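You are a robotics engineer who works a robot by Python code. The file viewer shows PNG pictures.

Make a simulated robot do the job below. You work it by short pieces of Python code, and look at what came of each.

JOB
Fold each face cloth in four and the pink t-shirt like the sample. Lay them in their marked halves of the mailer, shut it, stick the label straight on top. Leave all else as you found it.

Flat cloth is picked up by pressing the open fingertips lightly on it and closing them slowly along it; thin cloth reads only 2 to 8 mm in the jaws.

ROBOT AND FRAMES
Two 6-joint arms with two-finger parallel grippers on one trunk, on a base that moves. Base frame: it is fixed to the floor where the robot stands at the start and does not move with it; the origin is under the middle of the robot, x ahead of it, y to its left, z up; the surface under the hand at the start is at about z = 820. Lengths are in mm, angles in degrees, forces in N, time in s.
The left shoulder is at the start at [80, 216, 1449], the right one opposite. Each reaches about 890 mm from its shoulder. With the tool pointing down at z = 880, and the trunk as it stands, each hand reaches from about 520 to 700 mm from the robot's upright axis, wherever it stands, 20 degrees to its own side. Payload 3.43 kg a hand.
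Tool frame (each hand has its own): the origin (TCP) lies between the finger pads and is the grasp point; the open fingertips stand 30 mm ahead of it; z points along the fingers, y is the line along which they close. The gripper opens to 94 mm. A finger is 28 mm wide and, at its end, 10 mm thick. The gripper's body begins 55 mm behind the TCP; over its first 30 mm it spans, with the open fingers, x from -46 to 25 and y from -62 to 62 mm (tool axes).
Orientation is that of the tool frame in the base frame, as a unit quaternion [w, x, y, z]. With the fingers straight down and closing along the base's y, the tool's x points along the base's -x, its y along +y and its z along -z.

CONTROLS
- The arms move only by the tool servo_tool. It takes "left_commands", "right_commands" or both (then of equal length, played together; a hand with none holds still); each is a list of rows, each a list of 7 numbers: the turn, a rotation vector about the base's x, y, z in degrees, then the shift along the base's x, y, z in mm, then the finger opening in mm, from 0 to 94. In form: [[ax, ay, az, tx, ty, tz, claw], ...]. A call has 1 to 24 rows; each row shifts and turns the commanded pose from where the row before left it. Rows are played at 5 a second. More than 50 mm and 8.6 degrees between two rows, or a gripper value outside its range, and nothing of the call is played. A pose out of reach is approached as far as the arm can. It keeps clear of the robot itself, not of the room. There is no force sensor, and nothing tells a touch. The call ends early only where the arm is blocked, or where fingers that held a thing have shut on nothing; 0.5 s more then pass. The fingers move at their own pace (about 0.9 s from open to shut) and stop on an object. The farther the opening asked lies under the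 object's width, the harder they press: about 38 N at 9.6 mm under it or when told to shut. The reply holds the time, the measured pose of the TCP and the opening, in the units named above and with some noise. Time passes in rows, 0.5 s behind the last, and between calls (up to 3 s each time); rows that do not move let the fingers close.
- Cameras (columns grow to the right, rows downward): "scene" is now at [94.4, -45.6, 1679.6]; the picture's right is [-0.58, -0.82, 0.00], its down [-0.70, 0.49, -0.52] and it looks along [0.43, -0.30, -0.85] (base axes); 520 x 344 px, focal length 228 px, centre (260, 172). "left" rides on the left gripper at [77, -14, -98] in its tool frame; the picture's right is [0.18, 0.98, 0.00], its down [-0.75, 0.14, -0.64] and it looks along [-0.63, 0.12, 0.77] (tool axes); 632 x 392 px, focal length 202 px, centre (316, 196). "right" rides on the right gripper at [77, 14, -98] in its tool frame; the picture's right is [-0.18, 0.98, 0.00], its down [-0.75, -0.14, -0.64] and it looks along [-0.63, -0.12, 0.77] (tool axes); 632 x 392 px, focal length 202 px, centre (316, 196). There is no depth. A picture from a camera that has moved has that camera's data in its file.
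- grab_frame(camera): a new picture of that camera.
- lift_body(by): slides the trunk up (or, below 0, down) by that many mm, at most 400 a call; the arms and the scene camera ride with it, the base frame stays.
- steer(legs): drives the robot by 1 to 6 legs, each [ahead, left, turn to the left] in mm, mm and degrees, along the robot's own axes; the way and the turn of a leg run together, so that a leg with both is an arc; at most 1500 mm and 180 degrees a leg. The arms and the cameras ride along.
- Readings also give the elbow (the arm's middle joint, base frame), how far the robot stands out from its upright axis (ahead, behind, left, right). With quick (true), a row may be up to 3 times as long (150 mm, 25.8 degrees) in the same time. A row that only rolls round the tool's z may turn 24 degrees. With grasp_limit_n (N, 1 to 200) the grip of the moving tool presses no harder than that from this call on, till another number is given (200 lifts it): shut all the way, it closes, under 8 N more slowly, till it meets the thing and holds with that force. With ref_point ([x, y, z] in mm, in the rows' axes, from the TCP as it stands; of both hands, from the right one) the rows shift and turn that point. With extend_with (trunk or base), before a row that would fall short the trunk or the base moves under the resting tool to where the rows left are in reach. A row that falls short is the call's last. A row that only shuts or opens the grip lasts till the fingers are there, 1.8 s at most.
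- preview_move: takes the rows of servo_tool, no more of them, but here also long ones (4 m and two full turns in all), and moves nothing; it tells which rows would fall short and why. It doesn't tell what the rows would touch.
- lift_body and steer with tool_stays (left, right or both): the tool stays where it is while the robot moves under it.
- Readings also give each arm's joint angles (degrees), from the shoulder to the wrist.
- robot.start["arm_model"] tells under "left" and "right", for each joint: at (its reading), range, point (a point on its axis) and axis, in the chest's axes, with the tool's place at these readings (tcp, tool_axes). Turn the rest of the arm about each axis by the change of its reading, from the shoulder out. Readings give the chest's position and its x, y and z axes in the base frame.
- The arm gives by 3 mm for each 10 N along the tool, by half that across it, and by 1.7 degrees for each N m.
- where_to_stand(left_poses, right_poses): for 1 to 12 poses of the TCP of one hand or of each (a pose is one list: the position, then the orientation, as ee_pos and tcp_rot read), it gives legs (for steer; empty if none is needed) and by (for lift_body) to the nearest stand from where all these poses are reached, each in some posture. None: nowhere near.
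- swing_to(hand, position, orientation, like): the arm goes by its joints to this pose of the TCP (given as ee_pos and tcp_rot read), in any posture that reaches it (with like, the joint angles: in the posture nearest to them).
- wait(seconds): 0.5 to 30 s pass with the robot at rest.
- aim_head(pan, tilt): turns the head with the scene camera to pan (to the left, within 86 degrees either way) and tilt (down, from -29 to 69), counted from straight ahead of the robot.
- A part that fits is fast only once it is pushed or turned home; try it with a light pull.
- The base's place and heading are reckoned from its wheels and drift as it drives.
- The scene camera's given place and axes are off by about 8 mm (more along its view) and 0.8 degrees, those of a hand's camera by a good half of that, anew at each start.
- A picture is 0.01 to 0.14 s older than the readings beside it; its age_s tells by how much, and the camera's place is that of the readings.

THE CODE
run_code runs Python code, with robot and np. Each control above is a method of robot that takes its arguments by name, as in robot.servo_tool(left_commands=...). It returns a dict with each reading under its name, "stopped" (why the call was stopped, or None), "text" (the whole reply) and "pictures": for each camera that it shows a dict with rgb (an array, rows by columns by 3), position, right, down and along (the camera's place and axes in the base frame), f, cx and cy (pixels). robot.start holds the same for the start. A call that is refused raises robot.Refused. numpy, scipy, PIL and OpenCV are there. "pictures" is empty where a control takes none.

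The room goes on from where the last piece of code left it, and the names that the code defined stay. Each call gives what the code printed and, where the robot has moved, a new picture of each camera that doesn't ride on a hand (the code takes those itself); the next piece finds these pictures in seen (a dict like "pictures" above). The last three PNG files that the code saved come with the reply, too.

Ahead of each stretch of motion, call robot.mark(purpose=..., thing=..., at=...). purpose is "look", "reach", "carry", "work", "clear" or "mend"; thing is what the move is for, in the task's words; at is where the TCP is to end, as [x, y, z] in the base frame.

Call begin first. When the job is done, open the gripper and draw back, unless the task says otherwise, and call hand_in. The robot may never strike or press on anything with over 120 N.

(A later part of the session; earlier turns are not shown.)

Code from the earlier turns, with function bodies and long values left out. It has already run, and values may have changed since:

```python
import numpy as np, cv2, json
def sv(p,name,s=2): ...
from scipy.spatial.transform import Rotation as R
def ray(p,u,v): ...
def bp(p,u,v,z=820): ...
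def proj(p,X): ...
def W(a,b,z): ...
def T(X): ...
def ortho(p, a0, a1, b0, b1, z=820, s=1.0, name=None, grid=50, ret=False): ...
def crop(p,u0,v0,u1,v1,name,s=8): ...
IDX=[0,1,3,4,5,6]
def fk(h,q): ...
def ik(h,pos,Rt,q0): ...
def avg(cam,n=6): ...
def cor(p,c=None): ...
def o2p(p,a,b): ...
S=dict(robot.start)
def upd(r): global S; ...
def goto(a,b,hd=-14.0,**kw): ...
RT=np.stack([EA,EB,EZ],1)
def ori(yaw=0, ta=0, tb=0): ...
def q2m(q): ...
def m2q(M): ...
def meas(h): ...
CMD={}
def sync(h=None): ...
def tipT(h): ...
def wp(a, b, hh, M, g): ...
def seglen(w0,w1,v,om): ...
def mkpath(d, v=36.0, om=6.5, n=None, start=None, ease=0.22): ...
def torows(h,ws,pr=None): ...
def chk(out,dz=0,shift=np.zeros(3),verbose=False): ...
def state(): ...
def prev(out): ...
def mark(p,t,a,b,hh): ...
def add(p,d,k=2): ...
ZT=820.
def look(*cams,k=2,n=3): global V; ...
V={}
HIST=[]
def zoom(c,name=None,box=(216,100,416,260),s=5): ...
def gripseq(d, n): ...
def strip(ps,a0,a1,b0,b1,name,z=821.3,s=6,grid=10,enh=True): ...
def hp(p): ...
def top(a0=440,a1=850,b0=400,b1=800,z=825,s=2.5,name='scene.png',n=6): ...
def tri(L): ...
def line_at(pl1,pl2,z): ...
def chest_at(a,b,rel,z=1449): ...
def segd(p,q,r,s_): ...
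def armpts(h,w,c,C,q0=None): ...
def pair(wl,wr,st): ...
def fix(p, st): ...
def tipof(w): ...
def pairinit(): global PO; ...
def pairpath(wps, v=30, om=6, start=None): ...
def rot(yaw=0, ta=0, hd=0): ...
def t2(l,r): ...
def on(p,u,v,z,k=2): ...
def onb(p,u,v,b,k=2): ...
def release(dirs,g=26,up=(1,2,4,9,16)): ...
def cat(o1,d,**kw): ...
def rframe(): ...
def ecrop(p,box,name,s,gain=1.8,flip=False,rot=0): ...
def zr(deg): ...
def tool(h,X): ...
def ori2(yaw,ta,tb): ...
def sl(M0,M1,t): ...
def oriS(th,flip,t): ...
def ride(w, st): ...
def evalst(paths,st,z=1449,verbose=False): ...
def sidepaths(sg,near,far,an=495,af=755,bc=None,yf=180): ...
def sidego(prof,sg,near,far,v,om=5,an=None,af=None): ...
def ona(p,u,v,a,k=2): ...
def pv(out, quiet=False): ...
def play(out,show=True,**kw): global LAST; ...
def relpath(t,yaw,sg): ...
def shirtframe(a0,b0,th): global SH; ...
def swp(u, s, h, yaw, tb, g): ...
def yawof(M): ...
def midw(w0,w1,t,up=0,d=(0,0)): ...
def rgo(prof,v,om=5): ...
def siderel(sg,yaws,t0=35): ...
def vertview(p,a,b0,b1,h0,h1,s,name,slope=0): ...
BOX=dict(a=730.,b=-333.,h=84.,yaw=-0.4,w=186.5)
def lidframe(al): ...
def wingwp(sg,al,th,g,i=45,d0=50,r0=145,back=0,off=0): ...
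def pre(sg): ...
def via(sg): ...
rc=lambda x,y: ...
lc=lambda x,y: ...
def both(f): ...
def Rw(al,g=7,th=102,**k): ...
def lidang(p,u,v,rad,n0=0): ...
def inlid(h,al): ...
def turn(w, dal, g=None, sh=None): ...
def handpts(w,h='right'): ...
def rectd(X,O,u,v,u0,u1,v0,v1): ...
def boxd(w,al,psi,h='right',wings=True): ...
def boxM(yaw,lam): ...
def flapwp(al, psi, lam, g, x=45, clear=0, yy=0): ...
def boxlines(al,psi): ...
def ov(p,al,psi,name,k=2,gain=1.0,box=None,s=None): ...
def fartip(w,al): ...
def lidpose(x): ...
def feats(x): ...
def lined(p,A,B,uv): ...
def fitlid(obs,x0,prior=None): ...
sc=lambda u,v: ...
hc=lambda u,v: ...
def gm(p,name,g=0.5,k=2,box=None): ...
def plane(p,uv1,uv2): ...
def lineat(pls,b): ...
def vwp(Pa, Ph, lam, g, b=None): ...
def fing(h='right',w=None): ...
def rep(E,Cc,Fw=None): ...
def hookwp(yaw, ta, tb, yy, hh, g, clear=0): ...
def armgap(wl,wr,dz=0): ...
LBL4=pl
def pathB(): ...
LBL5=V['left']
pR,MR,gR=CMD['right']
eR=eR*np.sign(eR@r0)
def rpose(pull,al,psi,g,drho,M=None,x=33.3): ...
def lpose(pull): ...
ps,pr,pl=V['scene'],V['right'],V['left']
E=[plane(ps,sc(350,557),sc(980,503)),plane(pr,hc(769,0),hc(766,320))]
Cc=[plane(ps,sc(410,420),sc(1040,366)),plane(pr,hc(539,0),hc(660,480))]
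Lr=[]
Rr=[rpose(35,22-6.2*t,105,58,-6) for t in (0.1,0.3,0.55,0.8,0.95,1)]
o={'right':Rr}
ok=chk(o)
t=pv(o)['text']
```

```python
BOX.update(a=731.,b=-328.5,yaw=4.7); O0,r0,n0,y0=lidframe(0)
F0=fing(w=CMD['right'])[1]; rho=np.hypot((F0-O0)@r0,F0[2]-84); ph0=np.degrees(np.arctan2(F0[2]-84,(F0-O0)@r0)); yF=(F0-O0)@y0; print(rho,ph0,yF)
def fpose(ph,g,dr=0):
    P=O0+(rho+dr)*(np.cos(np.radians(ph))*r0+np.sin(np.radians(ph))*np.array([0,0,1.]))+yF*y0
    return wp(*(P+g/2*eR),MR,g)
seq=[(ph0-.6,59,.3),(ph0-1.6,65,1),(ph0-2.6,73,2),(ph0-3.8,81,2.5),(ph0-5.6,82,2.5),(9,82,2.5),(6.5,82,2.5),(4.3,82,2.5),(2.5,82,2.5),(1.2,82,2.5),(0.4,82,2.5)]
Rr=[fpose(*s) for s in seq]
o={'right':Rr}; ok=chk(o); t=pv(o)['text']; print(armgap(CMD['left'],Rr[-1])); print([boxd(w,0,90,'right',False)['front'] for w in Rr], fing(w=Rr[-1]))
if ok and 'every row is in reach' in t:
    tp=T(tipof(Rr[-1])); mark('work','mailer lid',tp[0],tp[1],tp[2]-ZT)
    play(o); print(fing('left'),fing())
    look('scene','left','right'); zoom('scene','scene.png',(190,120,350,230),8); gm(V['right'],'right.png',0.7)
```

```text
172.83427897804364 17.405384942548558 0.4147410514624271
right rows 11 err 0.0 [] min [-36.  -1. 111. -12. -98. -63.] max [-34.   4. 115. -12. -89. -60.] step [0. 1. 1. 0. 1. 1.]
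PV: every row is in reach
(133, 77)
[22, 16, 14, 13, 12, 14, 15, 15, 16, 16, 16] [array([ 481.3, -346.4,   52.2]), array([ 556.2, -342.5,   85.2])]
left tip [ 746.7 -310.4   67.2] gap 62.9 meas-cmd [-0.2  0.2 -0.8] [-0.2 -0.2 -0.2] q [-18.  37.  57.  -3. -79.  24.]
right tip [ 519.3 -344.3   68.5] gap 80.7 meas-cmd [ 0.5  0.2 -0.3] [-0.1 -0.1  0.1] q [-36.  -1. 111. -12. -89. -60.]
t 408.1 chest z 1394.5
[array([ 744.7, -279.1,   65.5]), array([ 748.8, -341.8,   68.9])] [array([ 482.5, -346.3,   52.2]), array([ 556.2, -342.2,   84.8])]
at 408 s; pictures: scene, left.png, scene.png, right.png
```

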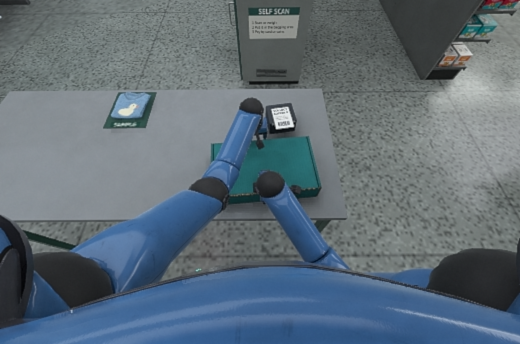

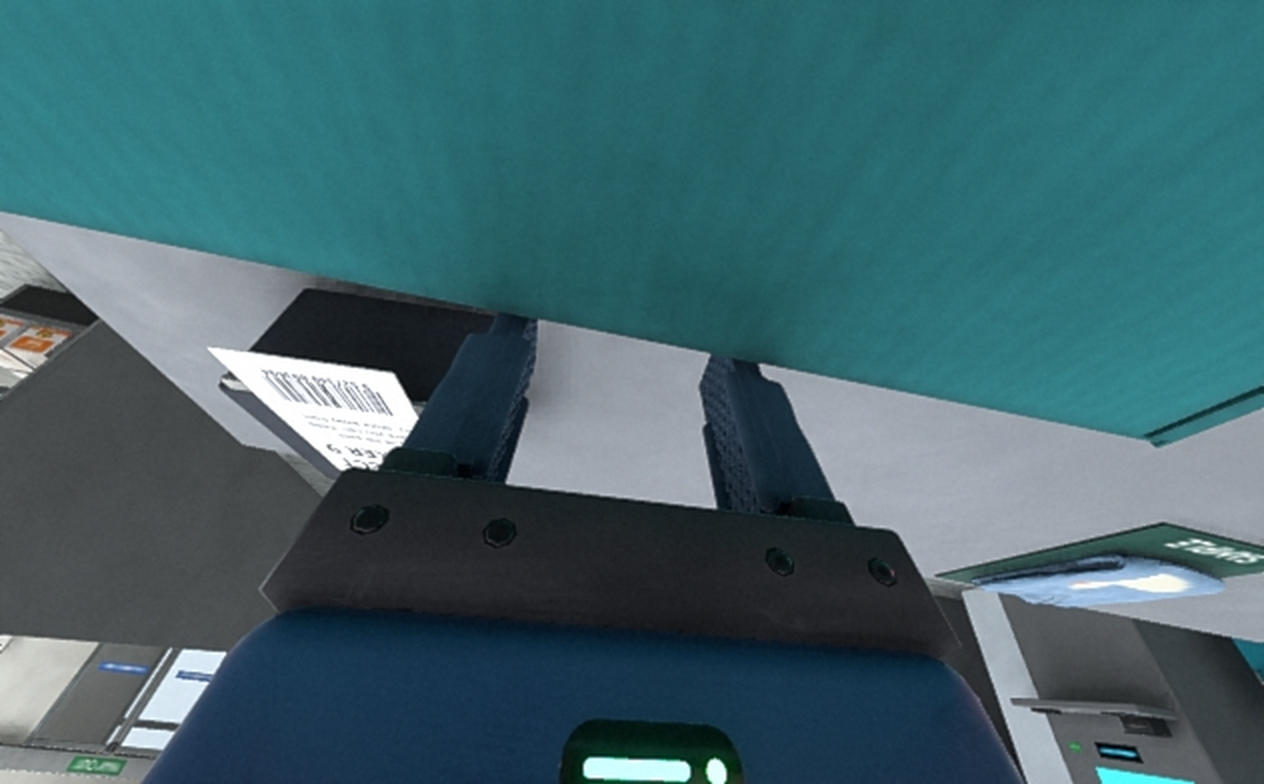

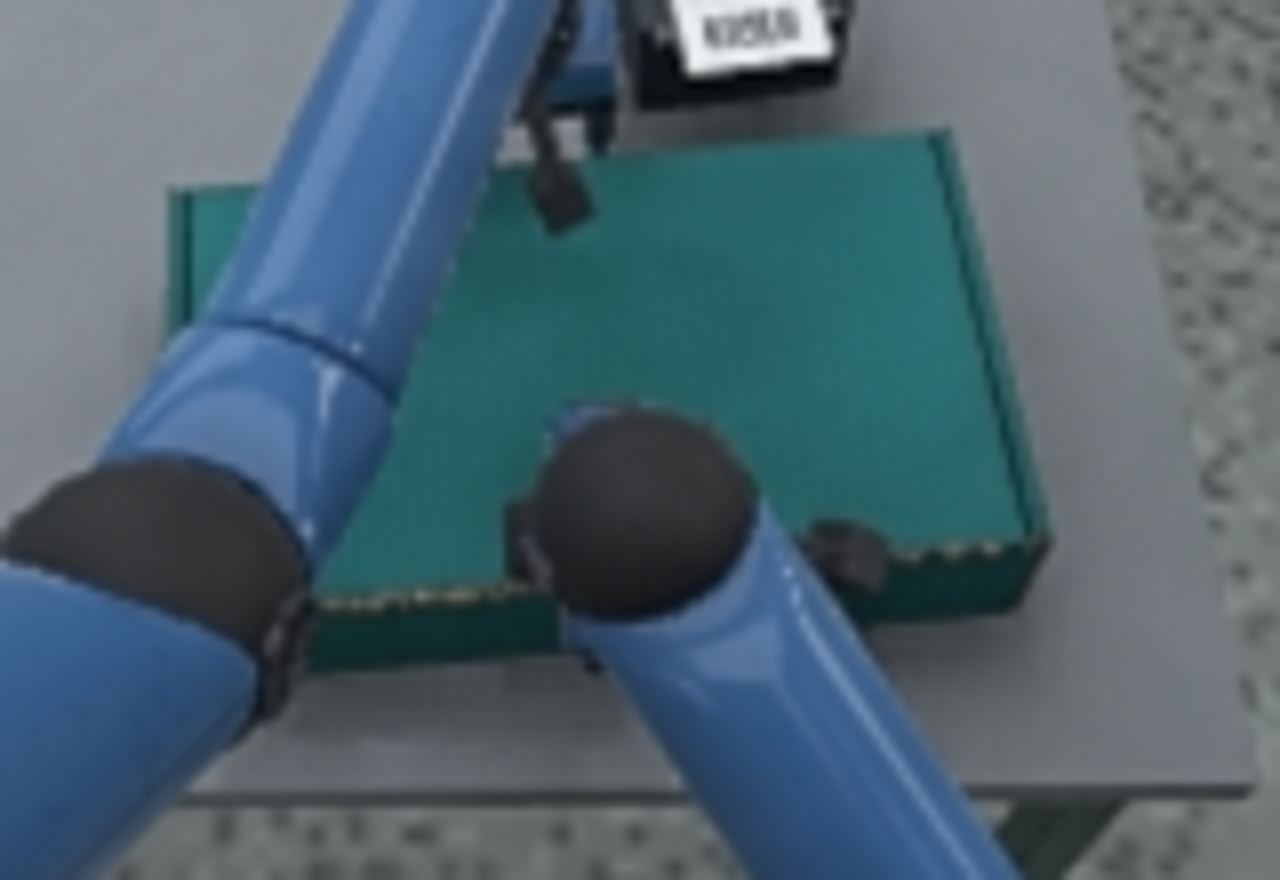

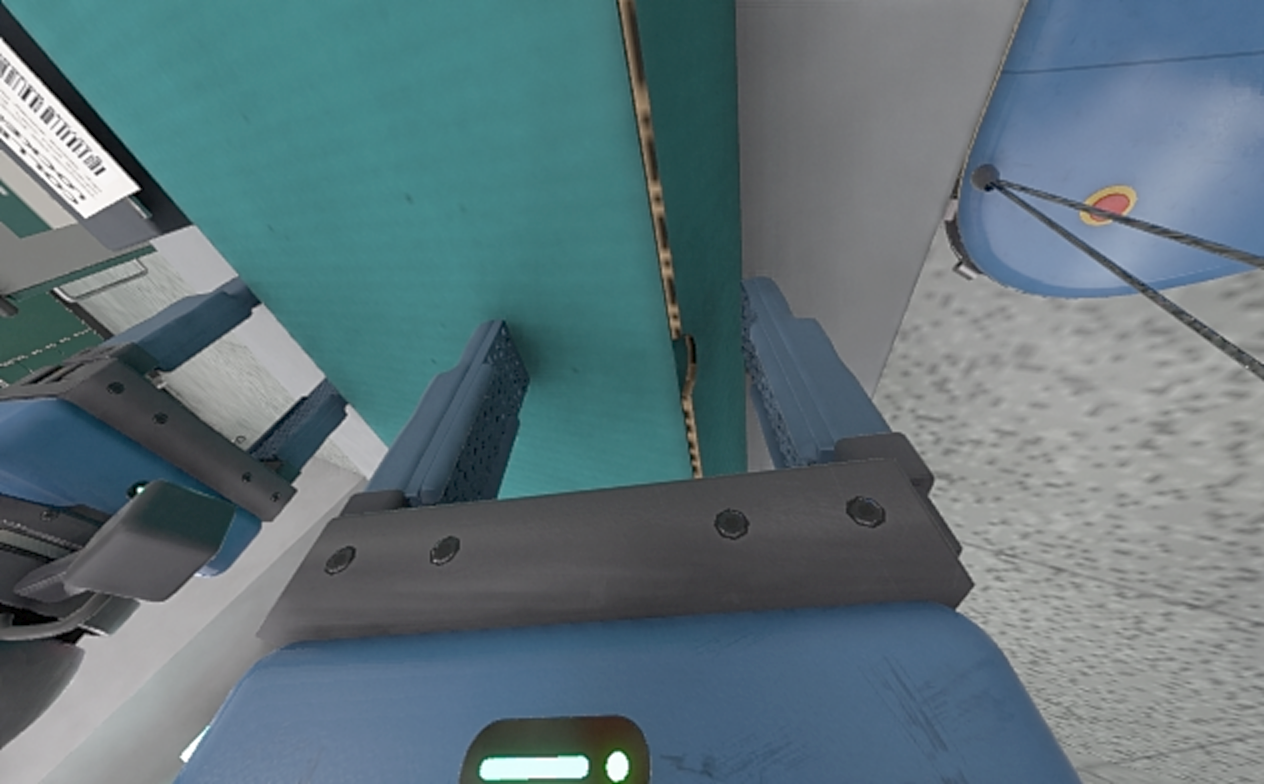

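```python
pl,pr=V['left'],V['right']; LBL6=pl
rs=[p for p in HIST[-40:] if p['rgb'].shape[1]==632]
for i,p in enumerate(rs[-16:]): print(i-16,(T(p['position'])-[0,0,ZT]).round())
gm(LBL5,'a.png',0.7,6,(20,100,230,240)); gm(LBL4,'b.png',0.7,9,(95,45,225,135)); gm(avg('left',8),'c.png',0.6,8,(90,135,250,245))
```

```text
-16 [ 460. -200.   34.]
-15 [ 502. -422.  298.]
-14 [ 460. -200.   35.]
-13 [ 501. -422.  298.]
-12 [ 456. -198.   35.]
-11 [ 522. -121.  358.]
-10 [ 688. -310.  172.]
-9 [ 501. -422.  298.]
-8 [ 647. -326.  175.]
-7 [ 483. -424.  268.]
-6 [ 642. -326.  174.]
-5 [ 483. -424.  259.]
-4 [ 642. -326.  174.]
-3 [ 478. -424.  236.]
-2 [ 639. -326.  171.]
-1 [ 458. -425.  180.]
at 408 s; pictures: a.png, b.png, c.png
```

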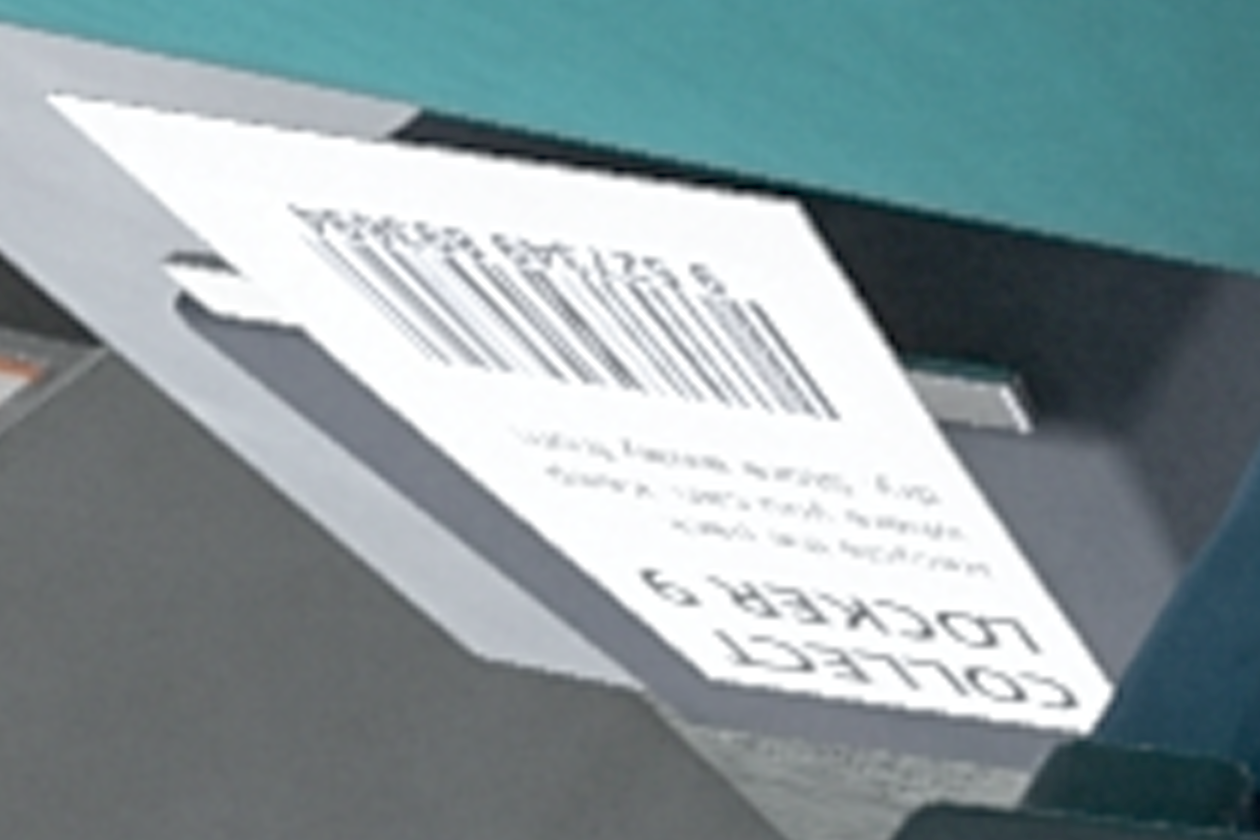

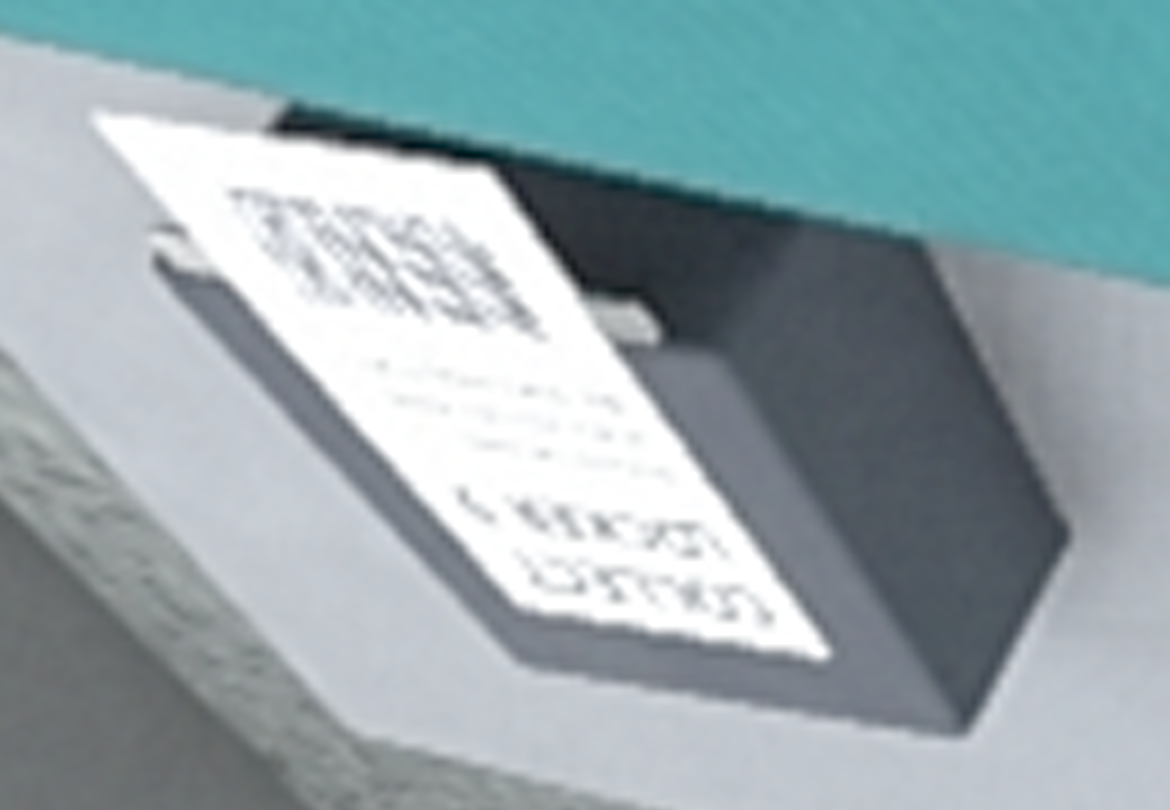

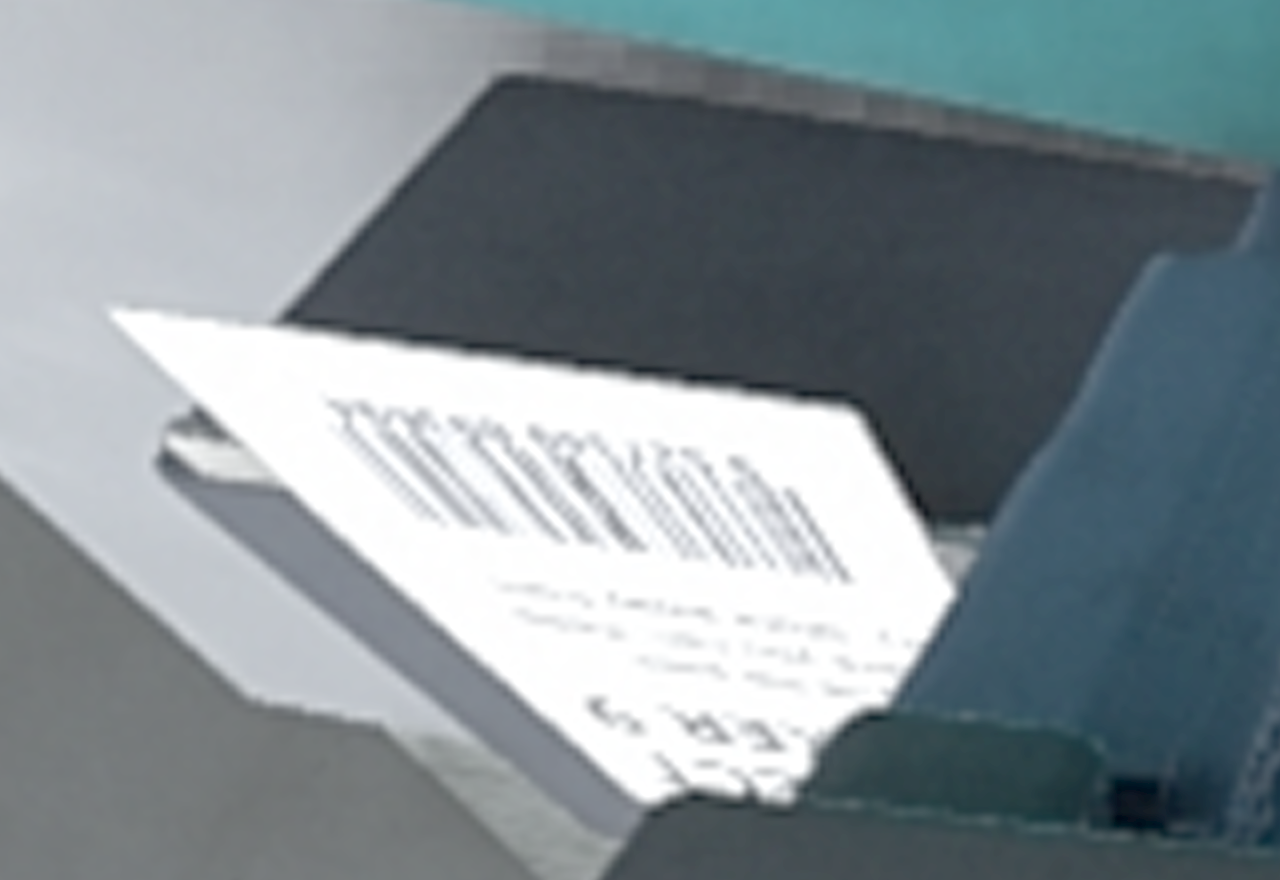

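```python
A_=lambda u,v:(LBL5,20+u/6,100+v/6); B_=lambda u,v:(LBL4,95+u/9,45+v/9); C2=lambda u,v:(LBL6,90+u/8,135+v/8)
R9=lambda u,v:(rs[-9],u/2,v/2); R7=lambda u,v:(rs[-7],u/2,v/2); R3=lambda u,v:(rs[-3],u/2,v/2)
off=np.array([0,0,ZT])
def tr(nm,L):
    X,e=tri(L); print(nm,(X-off).round(1),e); return X-off
NR=tr('NR',[A_(44,95),B_(88,112),C2(105,305)])
NL=tr('NL',[A_(800,202),B_(492,167),C2(857,404),R9(373,128),R7(311,144),R3(259,158)])
FL=tr('FL',[B_(832,661),R9(290,162),R7(231,176),R3(186,190)])
FR=tr('FR',[A_(707,678),B_(517,608),R9(206,39),R7(133,48),R3(70,57)])
tr('bar left back',[A_(1033,432),B_(665,343)]); tr('bar left front',[A_(1008,381),B_(640,303)]); tr('bar right front',[A_(163,268),B_(150,240),C2(165,437)])
tr('block FL top',[B_(968,737),R9(299,193),R7(243,207)]); tr('block NL top',[A_(1122,438),B_(722,350)])
print('block bottom',on(*B_(1072,540),ZT,1),on(*C2(500,75),ZT,1),on(*C2(1260,185),ZT,1))
print(np.linalg.norm(NR-NL),np.linalg.norm(FL-NL),np.linalg.norm(FR-NR),np.linalg.norm(FR-FL))
print('yaw',np.degrees(np.arctan2((FL-NL)[1],(FL-NL)[0])),np.degrees(np.arctan2((FR-NR)[1],(FR-NR)[0])),np.degrees(np.arctan2((NR-NL)[0],-(NR-NL)[1])))
```

```text
NR [ 802.3 -474.9   73.8] [[0.3, 0.3], [0.2, -0.1], [-0.7, 0.1]]
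NL [ 788.6 -396.6   75.2] [[-0.5, 0.3], [-0.0, 0.3], [-0.0, 1.4], [0.9, 0.1], [0.3, -0.7], [0.2, 0.4]]
FL [ 904.5 -380.7   75.3] [[0.2, -0.4], [-0.4, 0.1], [0.2, -0.5], [-0.7, 0.3]]
FR [ 912.9 -456.4   76.3] [[0.2, 0.0], [0.4, -0.8], [-0.8, 0.1], [-0.7, -0.3], [-0.6, -0.1]]
bar left back [ 819.5 -380.9   74.6] [[-0.1, 0.1], [0.0, -0.0]]
bar left front [ 812.3 -382.7   73.3] [[-0.2, 0.1], [0.1, -0.1]]
bar right front [ 830.6 -484.4   72.9] [[0.9, 0.9], [0.1, -0.3], [-0.8, 0.0]]
block FL top [ 924.9 -356.7   72.9] [[0.1, -0.3], [-0.8, 0.2], [0.5, -0.2]]
block NL top [ 819.7 -371.2   72.2] [[-0.1, 0.1], [0.0, -0.0]]
block bottom [ 929.9 -359.2  820. ] [ 839.2 -490.1  820. ] [ 822.1 -379.2  820. ]
79.50182387844943 116.9855974041249 112.16443286532503 76.17118877896023
yaw 7.811487908998051 9.49592184030546 9.924470489473473
at 408 s; pictures: none, as the robot has not moved
```

```python
print(S['robot x, y, heading'],[ (k,S[k]) for k in S if 'stand' in k or 'out' in k])
LAB=dict(NR=np.array([802.3,-474.9]),yaw=9.3,h=74.8)
def sideM(yaw,tau=0,roll=0):
    # right tool points to the left (+v), tau down; roll>0: the label's far end goes down
    u=np.array([np.cos(np.radians(yaw)),np.sin(np.radians(yaw)),0]); v=np.array([-u[1],u[0],0]); up=np.array([0,0,1.])
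    z=v*np.cos(np.radians(tau))-up*np.sin(np.radians(tau)); x=-u; M=np.stack([x,np.cross(z,x),z],1)
    return RT@R.from_rotvec(np.radians(roll)*z).as_matrix()@M
def grabwp(vin,g,dh=0,uin=8,tau=0,roll=0):
    Y=np.radians(LAB['yaw']); u=np.array([np.cos(Y),np.sin(Y)]); v=np.array([-u[1],u[0]]); P=LAB['NR']+uin*u+vin*v
    return wp(P[0],P[1],LAB['h']+dh,sideM(LAB['yaw'],tau,roll),g)
BOX.update(a=728.,b=-328.5); O0,r0,n0,y0=lidframe(0)
def placewp(tau,yc=0,dh=0,g=0):
    P=O0+165*r0+(yc+39-56*np.cos(np.radians(tau)))*y0; return wp(P[0],P[1],87+56*np.sin(np.radians(tau))+dh,sideM(BOX['yaw'],tau),g)
def pinwp(rr,yy,hh,g,ta=0,tb=0):
    P=O0+rr*r0+yy*y0; return wp(P[0],P[1],hh,RT@zr(BOX['yaw'])@RT.T@ori2(-90,ta,tb),g)
Rp=[grabwp(-45,24,40,tau=15),grabwp(-15,24),grabwp(22,24),grabwp(22,0,60),placewp(26,0,40),placewp(26),placewp(0,-100,20)]
Lp=[pinwp(115,100,180,70)]*4+[pinwp(115,45,130,70),pinwp(115,45,87,70),pinwp(115,-30,87,70)]
for z in (1394,1330,1270,1210):
  for st in [(200,-420,0),(230,-420,0),(200,-480,0),(200,-500,12),(230,-500,12),(200,-560,22),(170,-480,10)]:
    em,dm,s=evalst({'left':Lp,'right':Rp},st,z)
    if em<8: print(z,s)
```

```text
[-16.8, -337.6, -14.6] [('stands out', [700.0, 360.0, 370.0, 380.0]), ("left joints allow a turn about the tool's z of", [190.0, -140.0]), ("right joints allow a turn about the tool's z of", [230.0, -110.0]), ('right hand out of reach, approached as far as the arm can', "row 9 (row 9: the arm would meet the robot's body; short by 16.0 mm and 0.0 degrees)")]
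at 408 s; pictures: none, as the robot has not moved
```

```python
state()
def posetab(h,P,st,z):
    c,C=chest_at(*st,z=z); out=[]; q0=None
    for w in P:
        q,e,_=armpts(h,w,c,C,q0)
        if e>1: q,e,_=armpts(h,w,c,C,None)
        q0=q; out.append((q[IDX].round().astype(int).tolist(),round(float(e))))
    return out
for st,z in [((200,-420,0),1270),((200,-500,12),1270),((200,-420,0),1330),((200,-560,22),1330)]:
    print(st,z)
    for x in posetab('right',Rp,st,z): print('  R',x)
    for x in posetab('left',Lp[3:],st,z): print('  L',x)
```

```text
left tip [ 746.7 -310.4   67.2] gap 62.9 meas-cmd [-0.2  0.2 -0.8] [-0.2 -0.2 -0.2] q [-18.  37.  57.  -3. -79.  24.]
right tip [ 519.3 -344.3   68.5] gap 80.7 meas-cmd [ 0.5  0.2 -0.3] [-0.1 -0.1  0.1] q [-36.  -1. 111. -12. -89. -60.]
t 408.1 chest z 1394.5
(200, -420, 0) 1270
  R ([11, 41, 51, 75, -110, -3], 0)
  R ([9, 51, 13, 82, -105, -28], 3)
  R ([5, 56, 2, 82, -102, -33], 1)
  R ([5, 38, 50, 89, -104, -3], 0)
  R ([-13, 0, 128, 64, -99, 38], 0)
  R ([-13, -3, 123, 63, -96, 31], 0)
  R ([10, -6, 106, 93, -105, 11], 0)
  L ([-6, -3, 147, 0, -115, -79], 122)
  L ([-15, -2, 140, 0, -115, -70], 95)
  L ([-15, -2, 135, 0, -115, -70], 72)
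  L ([-26, 4, 128, 0, -115, -59], 70)
(200, -500, 12) 1270
  R ([17, 30, 70, 77, -106, 6], 0)
  R ([15, 31, 50, 88, -102, -9], 0)
  R ([11, 30, 53, 89, -98, -8], 0)
  R ([11, 28, 66, 91, -98, 4], 0)
  R ([-15, -3, 131, 56, -90, 43], 0)
  R ([-15, -6, 127, 57, -86, 37], 0)
  R ([12, -14, 114, 91, -94, 10], 0)
  L ([-7, 5, 139, 0, -115, -91], 119)
  L ([-15, 5, 133, 0, -115, -82], 93)
  L ([-15, 4, 128, 0, -115, -82], 70)
  L ([-26, 7, 124, 0, -115, -71], 68)
(200, -420, 0) 1330
  R ([11, 45, 33, 70, -105, -18], 0)
  R ([9, 47, 13, 80, -100, -32], 28)
  R ([5, 47, 13, 82, -98, -32], 22)
  R ([5, 45, 25, 85, -103, -21], 0)
  R ([-13, -4, 121, 63, -94, 27], 0)
  R ([-13, -6, 115, 63, -91, 21], 0)
  R ([10, -6, 95, 90, -105, 0], 0)
  L ([-6, -5, 141, 0, -115, -79], 90)
  L ([-15, -2, 132, 0, -115, -70], 63)
  L ([-15, -2, 126, 0, -115, -70], 40)
  L ([-26, 4, 120, 0, -115, -59], 38)
(200, -560, 22) 1330
  R ([23, 24, 70, 75, -101, 1], 0)
  R ([21, 29, 43, 87, -98, -19], 0)
  R ([17, 28, 45, 89, -94, -18], 0)
  R ([17, 23, 63, 90, -94, -4], 0)
  R ([-14, -9, 125, 52, -77, 38], 0)
  R ([-14, -11, 120, 54, -72, 32], 0)
  R ([13, -18, 106, 90, -86, -2], 0)
  L ([-9, 13, 122, 0, -115, -98], 81)
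  L ([-17, 11, 117, 0, -115, -90], 56)
  L ([-17, 12, 111, 0, -115, -90], 32)
  L ([-27, 13, 109, 0, -115, -80], 31)
at 408 s; pictures: none, as the robot has not moved
```

```python
print([ (k,robot.start[k]) for k in robot.start if 'stand' in k]); print([l for l in robot.start['text'].split('\n') if 'stand' in l or 'base' in l][:6])
x,y,h=S['robot x, y, heading']; Rb=T([x,y,0]); print('robot',Rb.round())
allr=[p for p in HIST[-60:] if p['rgb'].shape[1]==632 and T(p['position'])[1]<-400 and T(p['position'])[2]>ZT+150]
for i,p in enumerate(allr): print(i,(T(p['position'])-off).round())
print(tri([(rs[-9],1120/2,173/2),(rs[-1],1108/2,207/2),(rs[-3],1104/2,192/2)]))
for z in (30,150,250,300):
    print(z,[ (on(rs[-9],u,v,z)-Rb)[:2].round().tolist() for u,v in [(1072,0),(985,190),(975,215),(1020,250),(1100,261),(1200,248)]])
gm(rs[-9],'a.png',0.6,5,(470,0,632,160))
ps=avg('scene',6); gm(ps,'b.png',0.6,8,(290,190,400,290))
```

```text
[('stands out', [510.0, 330.0, 310.0, 520.0])]
['stands out: [510.0, 330.0, 310.0, 520.0]']
robot [  65. -332.    0.]
0 [ 461. -468.  213.]
1 [ 461. -468.  213.]
2 [ 327. -478.  176.]
3 [ 327. -478.  176.]
4 [ 493. -421.  381.]
5 [ 494. -422.  323.]
6 [ 509. -421.  313.]
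7 [ 516. -422.  308.]
8 [ 502. -421.  297.]
9 [ 502. -422.  298.]
10 [ 501. -422.  298.]
11 [ 501. -422.  298.]
12 [ 483. -424.  268.]
13 [ 483. -424.  259.]
14 [ 478. -424.  236.]
15 [ 458. -425.  180.]
(array([ 162.5, -194.5,  303.8]), [[-0.5, -0.1], [0.5, -0.1], [0.1, 0.2]])
30 [[158.0, -38.0], [169.0, 240.0], [169.0, 289.0], [66.0, 361.0], [-68.0, 378.0], [-191.0, 346.0]]
150 [[189.0, -44.0], [199.0, 204.0], [198.0, 247.0], [107.0, 311.0], [-12.0, 326.0], [-122.0, 298.0]]
250 [[215.0, -49.0], [223.0, 173.0], [223.0, 213.0], [141.0, 270.0], [34.0, 283.0], [-64.0, 258.0]]
300 [[227.0, -51.0], [235.0, 158.0], [235.0, 195.0], [158.0, 249.0], [57.0, 262.0], [-35.0, 238.0]]
at 408 s; pictures: a.png, b.png
```

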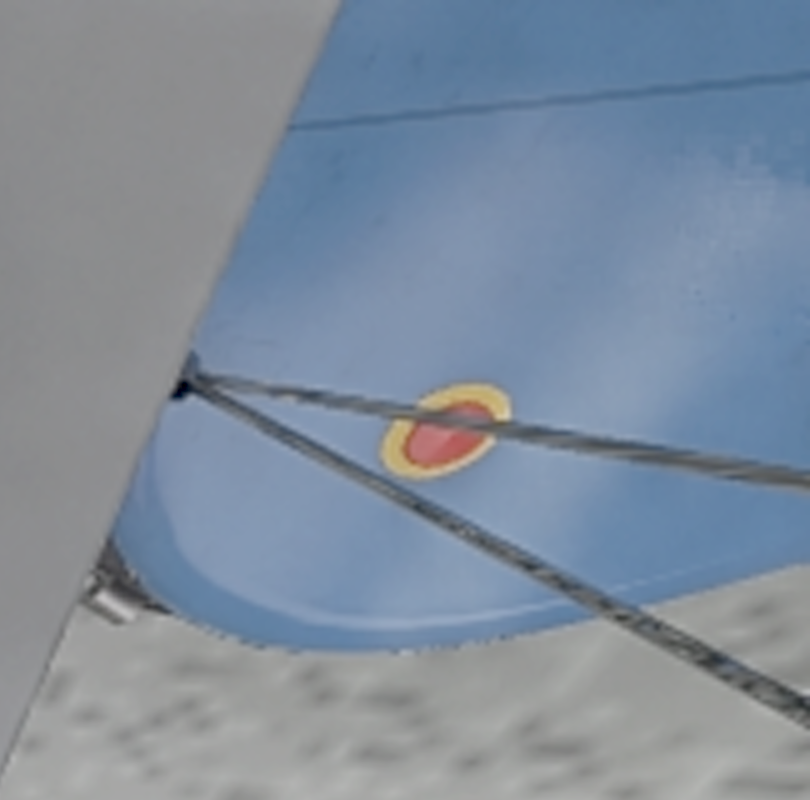

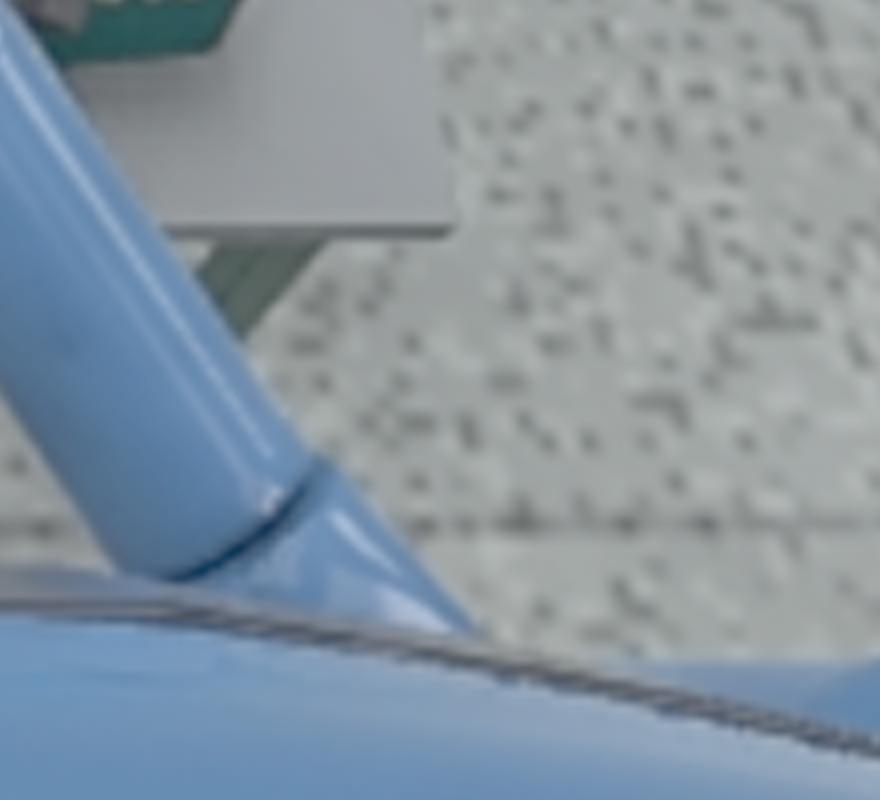

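```python
def pinwp(rr,yy,hh,g,ta=0,tb=0,yaw=-90):
    P=O0+rr*r0+yy*y0; return wp(P[0],P[1],hh,RT@zr(BOX['yaw'])@RT.T@ori2(yaw,ta,tb),g)
for st,z in [((160,-500,12),1270),((160,-520,18),1290),((150,-540,22),1290),((160,-460,10),1240)]:
    print(st,z)
    print('  R',*posetab('right',Rp,st,z),sep='\n    ')
    for kw in [dict(tb=-35),dict(tb=-45),dict(ta=30,yaw=0),dict(ta=20,tb=-25,yaw=-50)]:
        print('  L',kw,posetab('left',[pinwp(115,60,120,70,**kw),pinwp(115,45,87,70,**kw),pinwp(165,-30,87,70,**kw)],st,z))
```

```text
(160, -500, 12) 1270
  R
    ([17, 38, 56, 76, -105, 1], 0)
    ([15, 46, 23, 86, -101, -22], 0)
    ([11, 42, 30, 87, -98, -18], 0)
    ([11, 37, 52, 90, -98, -2], 0)
    ([-12, 2, 125, 58, -92, 41], 0)
    ([-12, -1, 121, 58, -88, 35], 0)
    ([12, -7, 108, 91, -94, 10], 0)
  L {'tb': -35} [([7, 14, 115, 47, -115, -74], 54), ([4, 13, 112, 44, -115, -76], 37), ([-6, 6, 122, 43, -115, -66], 25)]
  L {'tb': -45} [([10, 14, 111, 57, -115, -73], 42), ([8, 13, 107, 54, -115, -76], 26), ([-2, 6, 119, 53, -115, -67], 11)]
  L {'ta': 30, 'yaw': 0} [([-15, 6, 136, -4, -113, 5], 0), ([-18, 2, 133, -5, -106, 8], 0), ([-35, -1, 137, -14, -109, 20], 0)]
  L {'ta': 20, 'tb': -25, 'yaw': -50} [([3, 9, 128, 33, -115, -44], 14), ([0, 8, 125, 30, -114, -45], 0), ([-13, 1, 134, 25, -111, -35], 0)]
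(160, -520, 18) 1290
  R
    ([22, 34, 60, 76, -104, 0], 0)
    ([20, 40, 30, 86, -101, -20], 0)
    ([16, 38, 35, 88, -97, -18], 0)
    ([16, 33, 55, 90, -98, -2], 0)
    ([-8, -2, 126, 57, -89, 40], 0)
    ([-8, -4, 121, 57, -84, 33], 0)
    ([17, -11, 107, 90, -93, 7], 0)
  L {'tb': -35} [([2, 17, 107, 45, -115, -78], 44), ([-1, 17, 103, 42, -115, -80], 27), ([-10, 9, 115, 42, -115, -71], 18)]
  L {'tb': -45} [([5, 18, 102, 55, -115, -78], 34), ([3, 18, 99, 52, -115, -81], 18), ([-6, 10, 111, 52, -115, -72], 5)]
  L {'ta': 30, 'yaw': 0} [([-18, 7, 131, -2, -107, 3], 0), ([-20, 4, 127, -4, -101, 5], 0), ([-36, -1, 132, -11, -103, 17], 0)]
  L {'ta': 20, 'tb': -25, 'yaw': -50} [([-2, 13, 121, 32, -115, -47], 2), ([-4, 10, 118, 30, -110, -49], 0), ([-16, 2, 128, 25, -108, -39], 0)]
(150, -540, 22) 1290
  R
    ([25, 34, 61, 76, -103, 1], 0)
    ([23, 39, 32, 87, -100, -19], 0)
    ([19, 37, 36, 88, -96, -17], 0)
    ([19, 32, 56, 90, -97, -2], 0)
    ([-6, -1, 125, 56, -87, 40], 0)
    ([-6, -4, 120, 56, -83, 34], 0)
    ([19, -11, 107, 90, -91, 7], 0)
  L {'tb': -35} [([-1, 23, 99, 44, -115, -81], 41), ([-3, 22, 96, 41, -115, -83], 24), ([-12, 13, 109, 42, -115, -73], 18)]
  L {'tb': -45} [([2, 23, 94, 54, -115, -81], 31), ([0, 23, 91, 51, -115, -84], 15), ([-8, 14, 105, 51, -115, -74], 6)]
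  L {'ta': 30, 'yaw': 0} [([-18, 10, 126, -1, -106, 1], 0), ([-21, 7, 123, -2, -100, 3], 0), ([-35, 2, 129, -9, -102, 14], 0)]
  L {'ta': 20, 'tb': -25, 'yaw': -50} [([-4, 17, 115, 32, -115, -50], 0), ([-6, 14, 112, 30, -109, -51], 0), ([-17, 6, 123, 27, -108, -42], 0)]
(160, -460, 10) 1240
  R
    ([18, 41, 57, 77, -109, 3], 0)
    ([16, 44, 33, 86, -105, -14], 0)
    ([13, 41, 39, 88, -102, -11], 0)
    ([13, 38, 55, 91, -102, 3], 0)
    ([-7, 4, 129, 63, -99, 44], 0)
    ([-7, 1, 125, 62, -96, 37], 0)
    ([16, -5, 111, 93, -101, 16], 0)
  L {'tb': -35} [([4, 13, 121, 49, -115, -66], 58), ([1, 12, 118, 46, -115, -68], 42), ([-10, 7, 127, 43, -115, -58], 28)]
  L {'tb': -45} [([8, 14, 117, 59, -115, -64], 42), ([5, 13, 114, 56, -115, -68], 27), ([-5, 7, 124, 53, -115, -58], 10)]
  L {'ta': 30, 'yaw': 0} [([-21, 8, 140, -9, -115, 9], 11), ([-23, 6, 136, -10, -113, 12], 0), ([-41, 4, 138, -19, -115, 23], 2)]
  L {'ta': 20, 'tb': -25, 'yaw': -50} [([-1, 9, 134, 32, -115, -37], 23), ([-4, 8, 131, 29, -115, -38], 6), ([-19, 4, 138, 22, -115, -27], 0)]
at 408 s; pictures: none, as the robot has not moved
```

```python
ST=(155,-530,20); ZN=1285
def unride(w,st,zn):
    # the pose now that becomes w once the robot stands at st with its chest at zn
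    x,y,h=S['robot x, y, heading']; A=zr(h); B=zr(-14+st[2]); c1=W(st[0],st[1],zn); c0=np.array([x,y,S['chest position'][2]])
    Rm=A@B.T; return (c0+Rm@(w[0]-c1),Rm@w[1],w[2])
Rt=wp(720,-560,185,sl(ori2(20,24,0),sideM(9.3),0.55),26); Lt=wp(600,-215,200,ori2(5,38,0),40)
Rt0=unride(Rt,ST,ZN); Lt0=unride(Lt,ST,ZN); print((T(tipof(Rt0))-off).round(),(T(tipof(Lt0))-off).round())
print(posetab('right',[Rt],ST,ZN),posetab('left',[Lt],ST,ZN))
pR,MR,gR=CMD['right']
o={'right':[(pR+[0,0,-2],MR,gR),(pR+[0,0,-4],MR,gR)]}
tp=T(tipof(o['right'][-1])); mark('work','mailer lid',tp[0],tp[1],tp[2]-ZT)
play(o); print(fing())
pR,MR,gR=CMD['right']; pL,ML,gL=CMD['left']
oU=mkpath({'right':[(pR+RT@np.array([-3,0,25.]),MR,78),(pR+RT@np.array([0,-8,85.]),sl(MR,Rt0[1],0.12),66),Rt0],
           'left':[(pL+RT@np.array([8,2,26.]),ML,gL),(pL+RT@np.array([-8,40,85.]),sl(ML,Lt0[1],0.15),58),Lt0]},v=[22,32,36])
chk(oU); pv(oU); print([armgap(l,r_) for l,r_ in zip(oU['left'],oU['right'])][::2])
gm(avg('right',4),'right.png',0.7)
```

```text
[ 584. -559.  294.] [ 593. -193.  310.]
[([25, 18, 116, 60, -115, 18], 16)] [([-4, 15, 137, 11, -114, -3], 0)]
left tip [ 746.2 -310.5   67.5] gap 62.9 meas-cmd [-0.7  0.2 -0.5] [-0.2 -0.2 -0.2] q [-18.  37.  57.  -3. -79.  24.]
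right tip [ 519.4 -344.2   66.4] gap 81.0 meas-cmd [0.4 0.1 1.6] [ 0.  -0.5  0.2] q [-36.  -1. 110. -12. -88. -60.]
t 408.8 chest z 1394.5
[array([ 482.6, -346.2,   49.8]), array([ 556.3, -342.2,   83.1])]
right rows 22 err 29.8 [7, 8, 9, 10, 11, 12, 13, 14, 15, 16, 17, 18, 19, 20, 21] min [ -36.   -1.  111.  -12. -115.  -61.] max [ 25.  18. 129.  60. -90.  18.] step [4. 2. 3. 5. 6. 5.]
left rows 22 err 0.0 [] min [ -18.   14.   57.   -3. -115.   -3.] max [ -4.  39. 137.  11. -80.  24.] step [2. 3. 9. 1. 5. 3.]
PV: right hand would fall short: row 8, 9, 10, 11, 12, 13, 14, 15, 16, 18 (row 8: joint 5 at its end (1 is at the shoulder); short by 6.0 mm and 2.0 degrees; the last pose is in reach with the trunk moved by 50.0 mm; with extend_with the robot looks for a place from which the rows are in reach)
[(134, 85), (141, 79), (165, 76), (190, 89), (222, 112), (255, 139), (279, 162), (309, 181), (346, 216), (389, 261), (434, 304)]
at 409 s; pictures: scene, right.png
```

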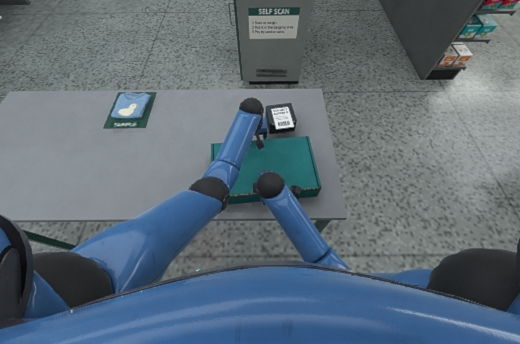

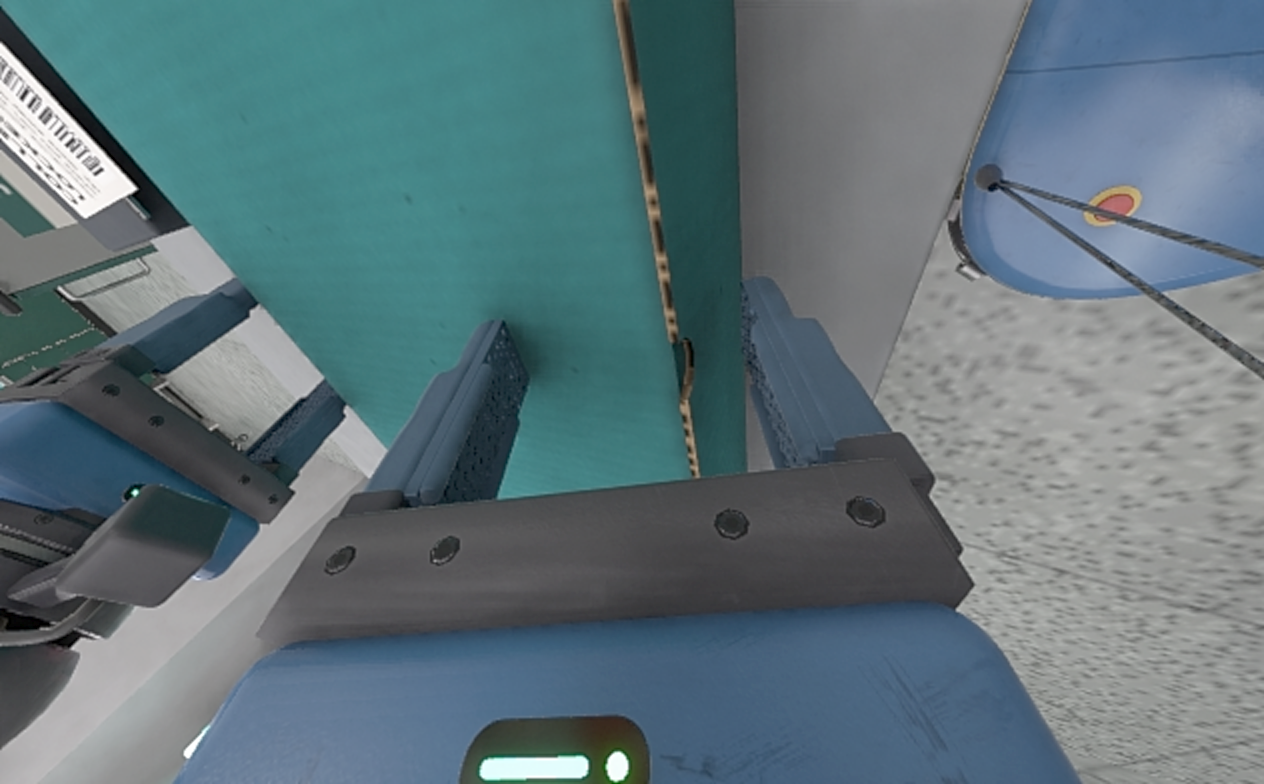

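```python
def pointM(az,el):
    # right tool: fingers point to azimuth az (from +a toward +b), el below level; the camera stays on the robot's right/near side
    z=np.array([np.cos(np.radians(az))*np.cos(np.radians(el)),np.sin(np.radians(az))*np.cos(np.radians(el)),-np.sin(np.radians(el))])
    x=np.array([-np.sin(np.radians(az)),np.cos(np.radians(az)),0]); return RT@np.stack([x,np.cross(z,x),z],1)
print(np.abs(pointM(99.3,0)-sideM(9.3)).max())
print((RT.T@MR).round(2))
for yaw,ta,tb in [(60,42,15),(50,40,25),(45,38,35)]:
    Rt=wp(715,-555,165,ori2(yaw,ta,tb),26); print(posetab('right',[Rt],ST,ZN), np.degrees(R.from_matrix(Rt[1]@sideM(9.3).T).magnitude()).round())
Rt=wp(715,-555,165,ori2(50,40,25),30); Lt=wp(600,-215,190,ori2(5,40,0),40)
Rt0=unride(Rt,ST,ZN); Lt0=unride(Lt,ST,ZN); print((T(tipof(Rt0))-off).round(),(T(tipof(Lt0))-off).round())
oU=mkpath({'right':[(pR+RT@np.array([-3,0,25.]),MR,78),(pR+RT@np.array([0,-12,85.]),sl(MR,Rt0[1],0.25),66),Rt0],
           'left':[(pL+RT@np.array([8,2,26.]),ML,gL),(pL+RT@np.array([-8,40,85.]),sl(ML,Lt0[1],0.2),58),Lt0]},v=[22,32,36])
ok=chk(oU); t=pv(oU)['text']; print([armgap(l,r_) for l,r_ in zip(oU['left'],oU['right'])][::2])
print([min(v for k,v in boxd(w,0,90,'right',False).items()) for w in oU['right']],[min(v for k,v in boxd(w,0,90,'left',False).items()) for w in oU['left']])
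```

```text
1.942890293094024e-16
[[ 0.05 -0.91  0.4 ]
 [-1.   -0.05  0.03]
 [-0.01 -0.4  -0.92]]
[([1, 2, 140, 2, -98, -46], 0)] 119.0
[([9, 2, 139, 18, -98, -39], 0)] 107.0
[([17, 3, 135, 33, -97, -37], 0)] 97.0
[ 581. -552.  274.] [ 593. -193.  300.]
right rows 13 err 0.0 [] min [-36.  -2. 111. -12. -98. -61.] max [ 10.   2. 140.  18. -90. -39.] step [8. 1. 4. 5. 3. 4.]
left rows 13 err 0.0 [] min [ -18.   11.   57.   -3. -110.   -4.] max [ -4.  39. 137.  11. -80.  24.] step [2. 3. 9. 2. 4. 3.]
PV: every row is in reach
[(134, 85), (145, 83), (176, 88), (219, 120), (277, 164), (337, 219), (398, 274)]
[5, 14, 17, 36, 54, 72, 90, 108, 126, 142, 157, 168, 173] [7, 16, 30, 51, 71, 91, 110, 129, 148, 166, 183, 197, 204]
at 409 s; pictures: scene
```

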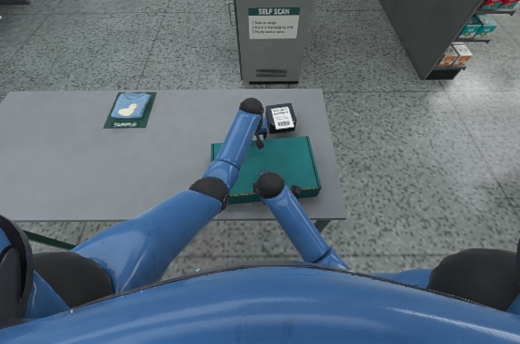

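```python
tp=T(tipof(oU['right'][-1])); mark('clear','mailer',tp[0],tp[1],tp[2]-ZT)
play(oU); look('scene','left','right')
```

```text
left tip [ 592.5 -192.8  298.1] gap 40.8 meas-cmd [-0.2  0.5 -1.4] [-0.   0.1  0. ] q [  -4.   11.  138.   11. -110.   -4.]
right tip [ 581.6 -551.9  273.1] gap 29.7 meas-cmd [ 0.9  0.2 -1.3] [-0.1  0.1  0. ] q [ 10.   2. 139.  18. -98. -39.]
t 411.9 chest z 1394.4
at 412 s; pictures: scene, scene.png, left.png, right.png
```

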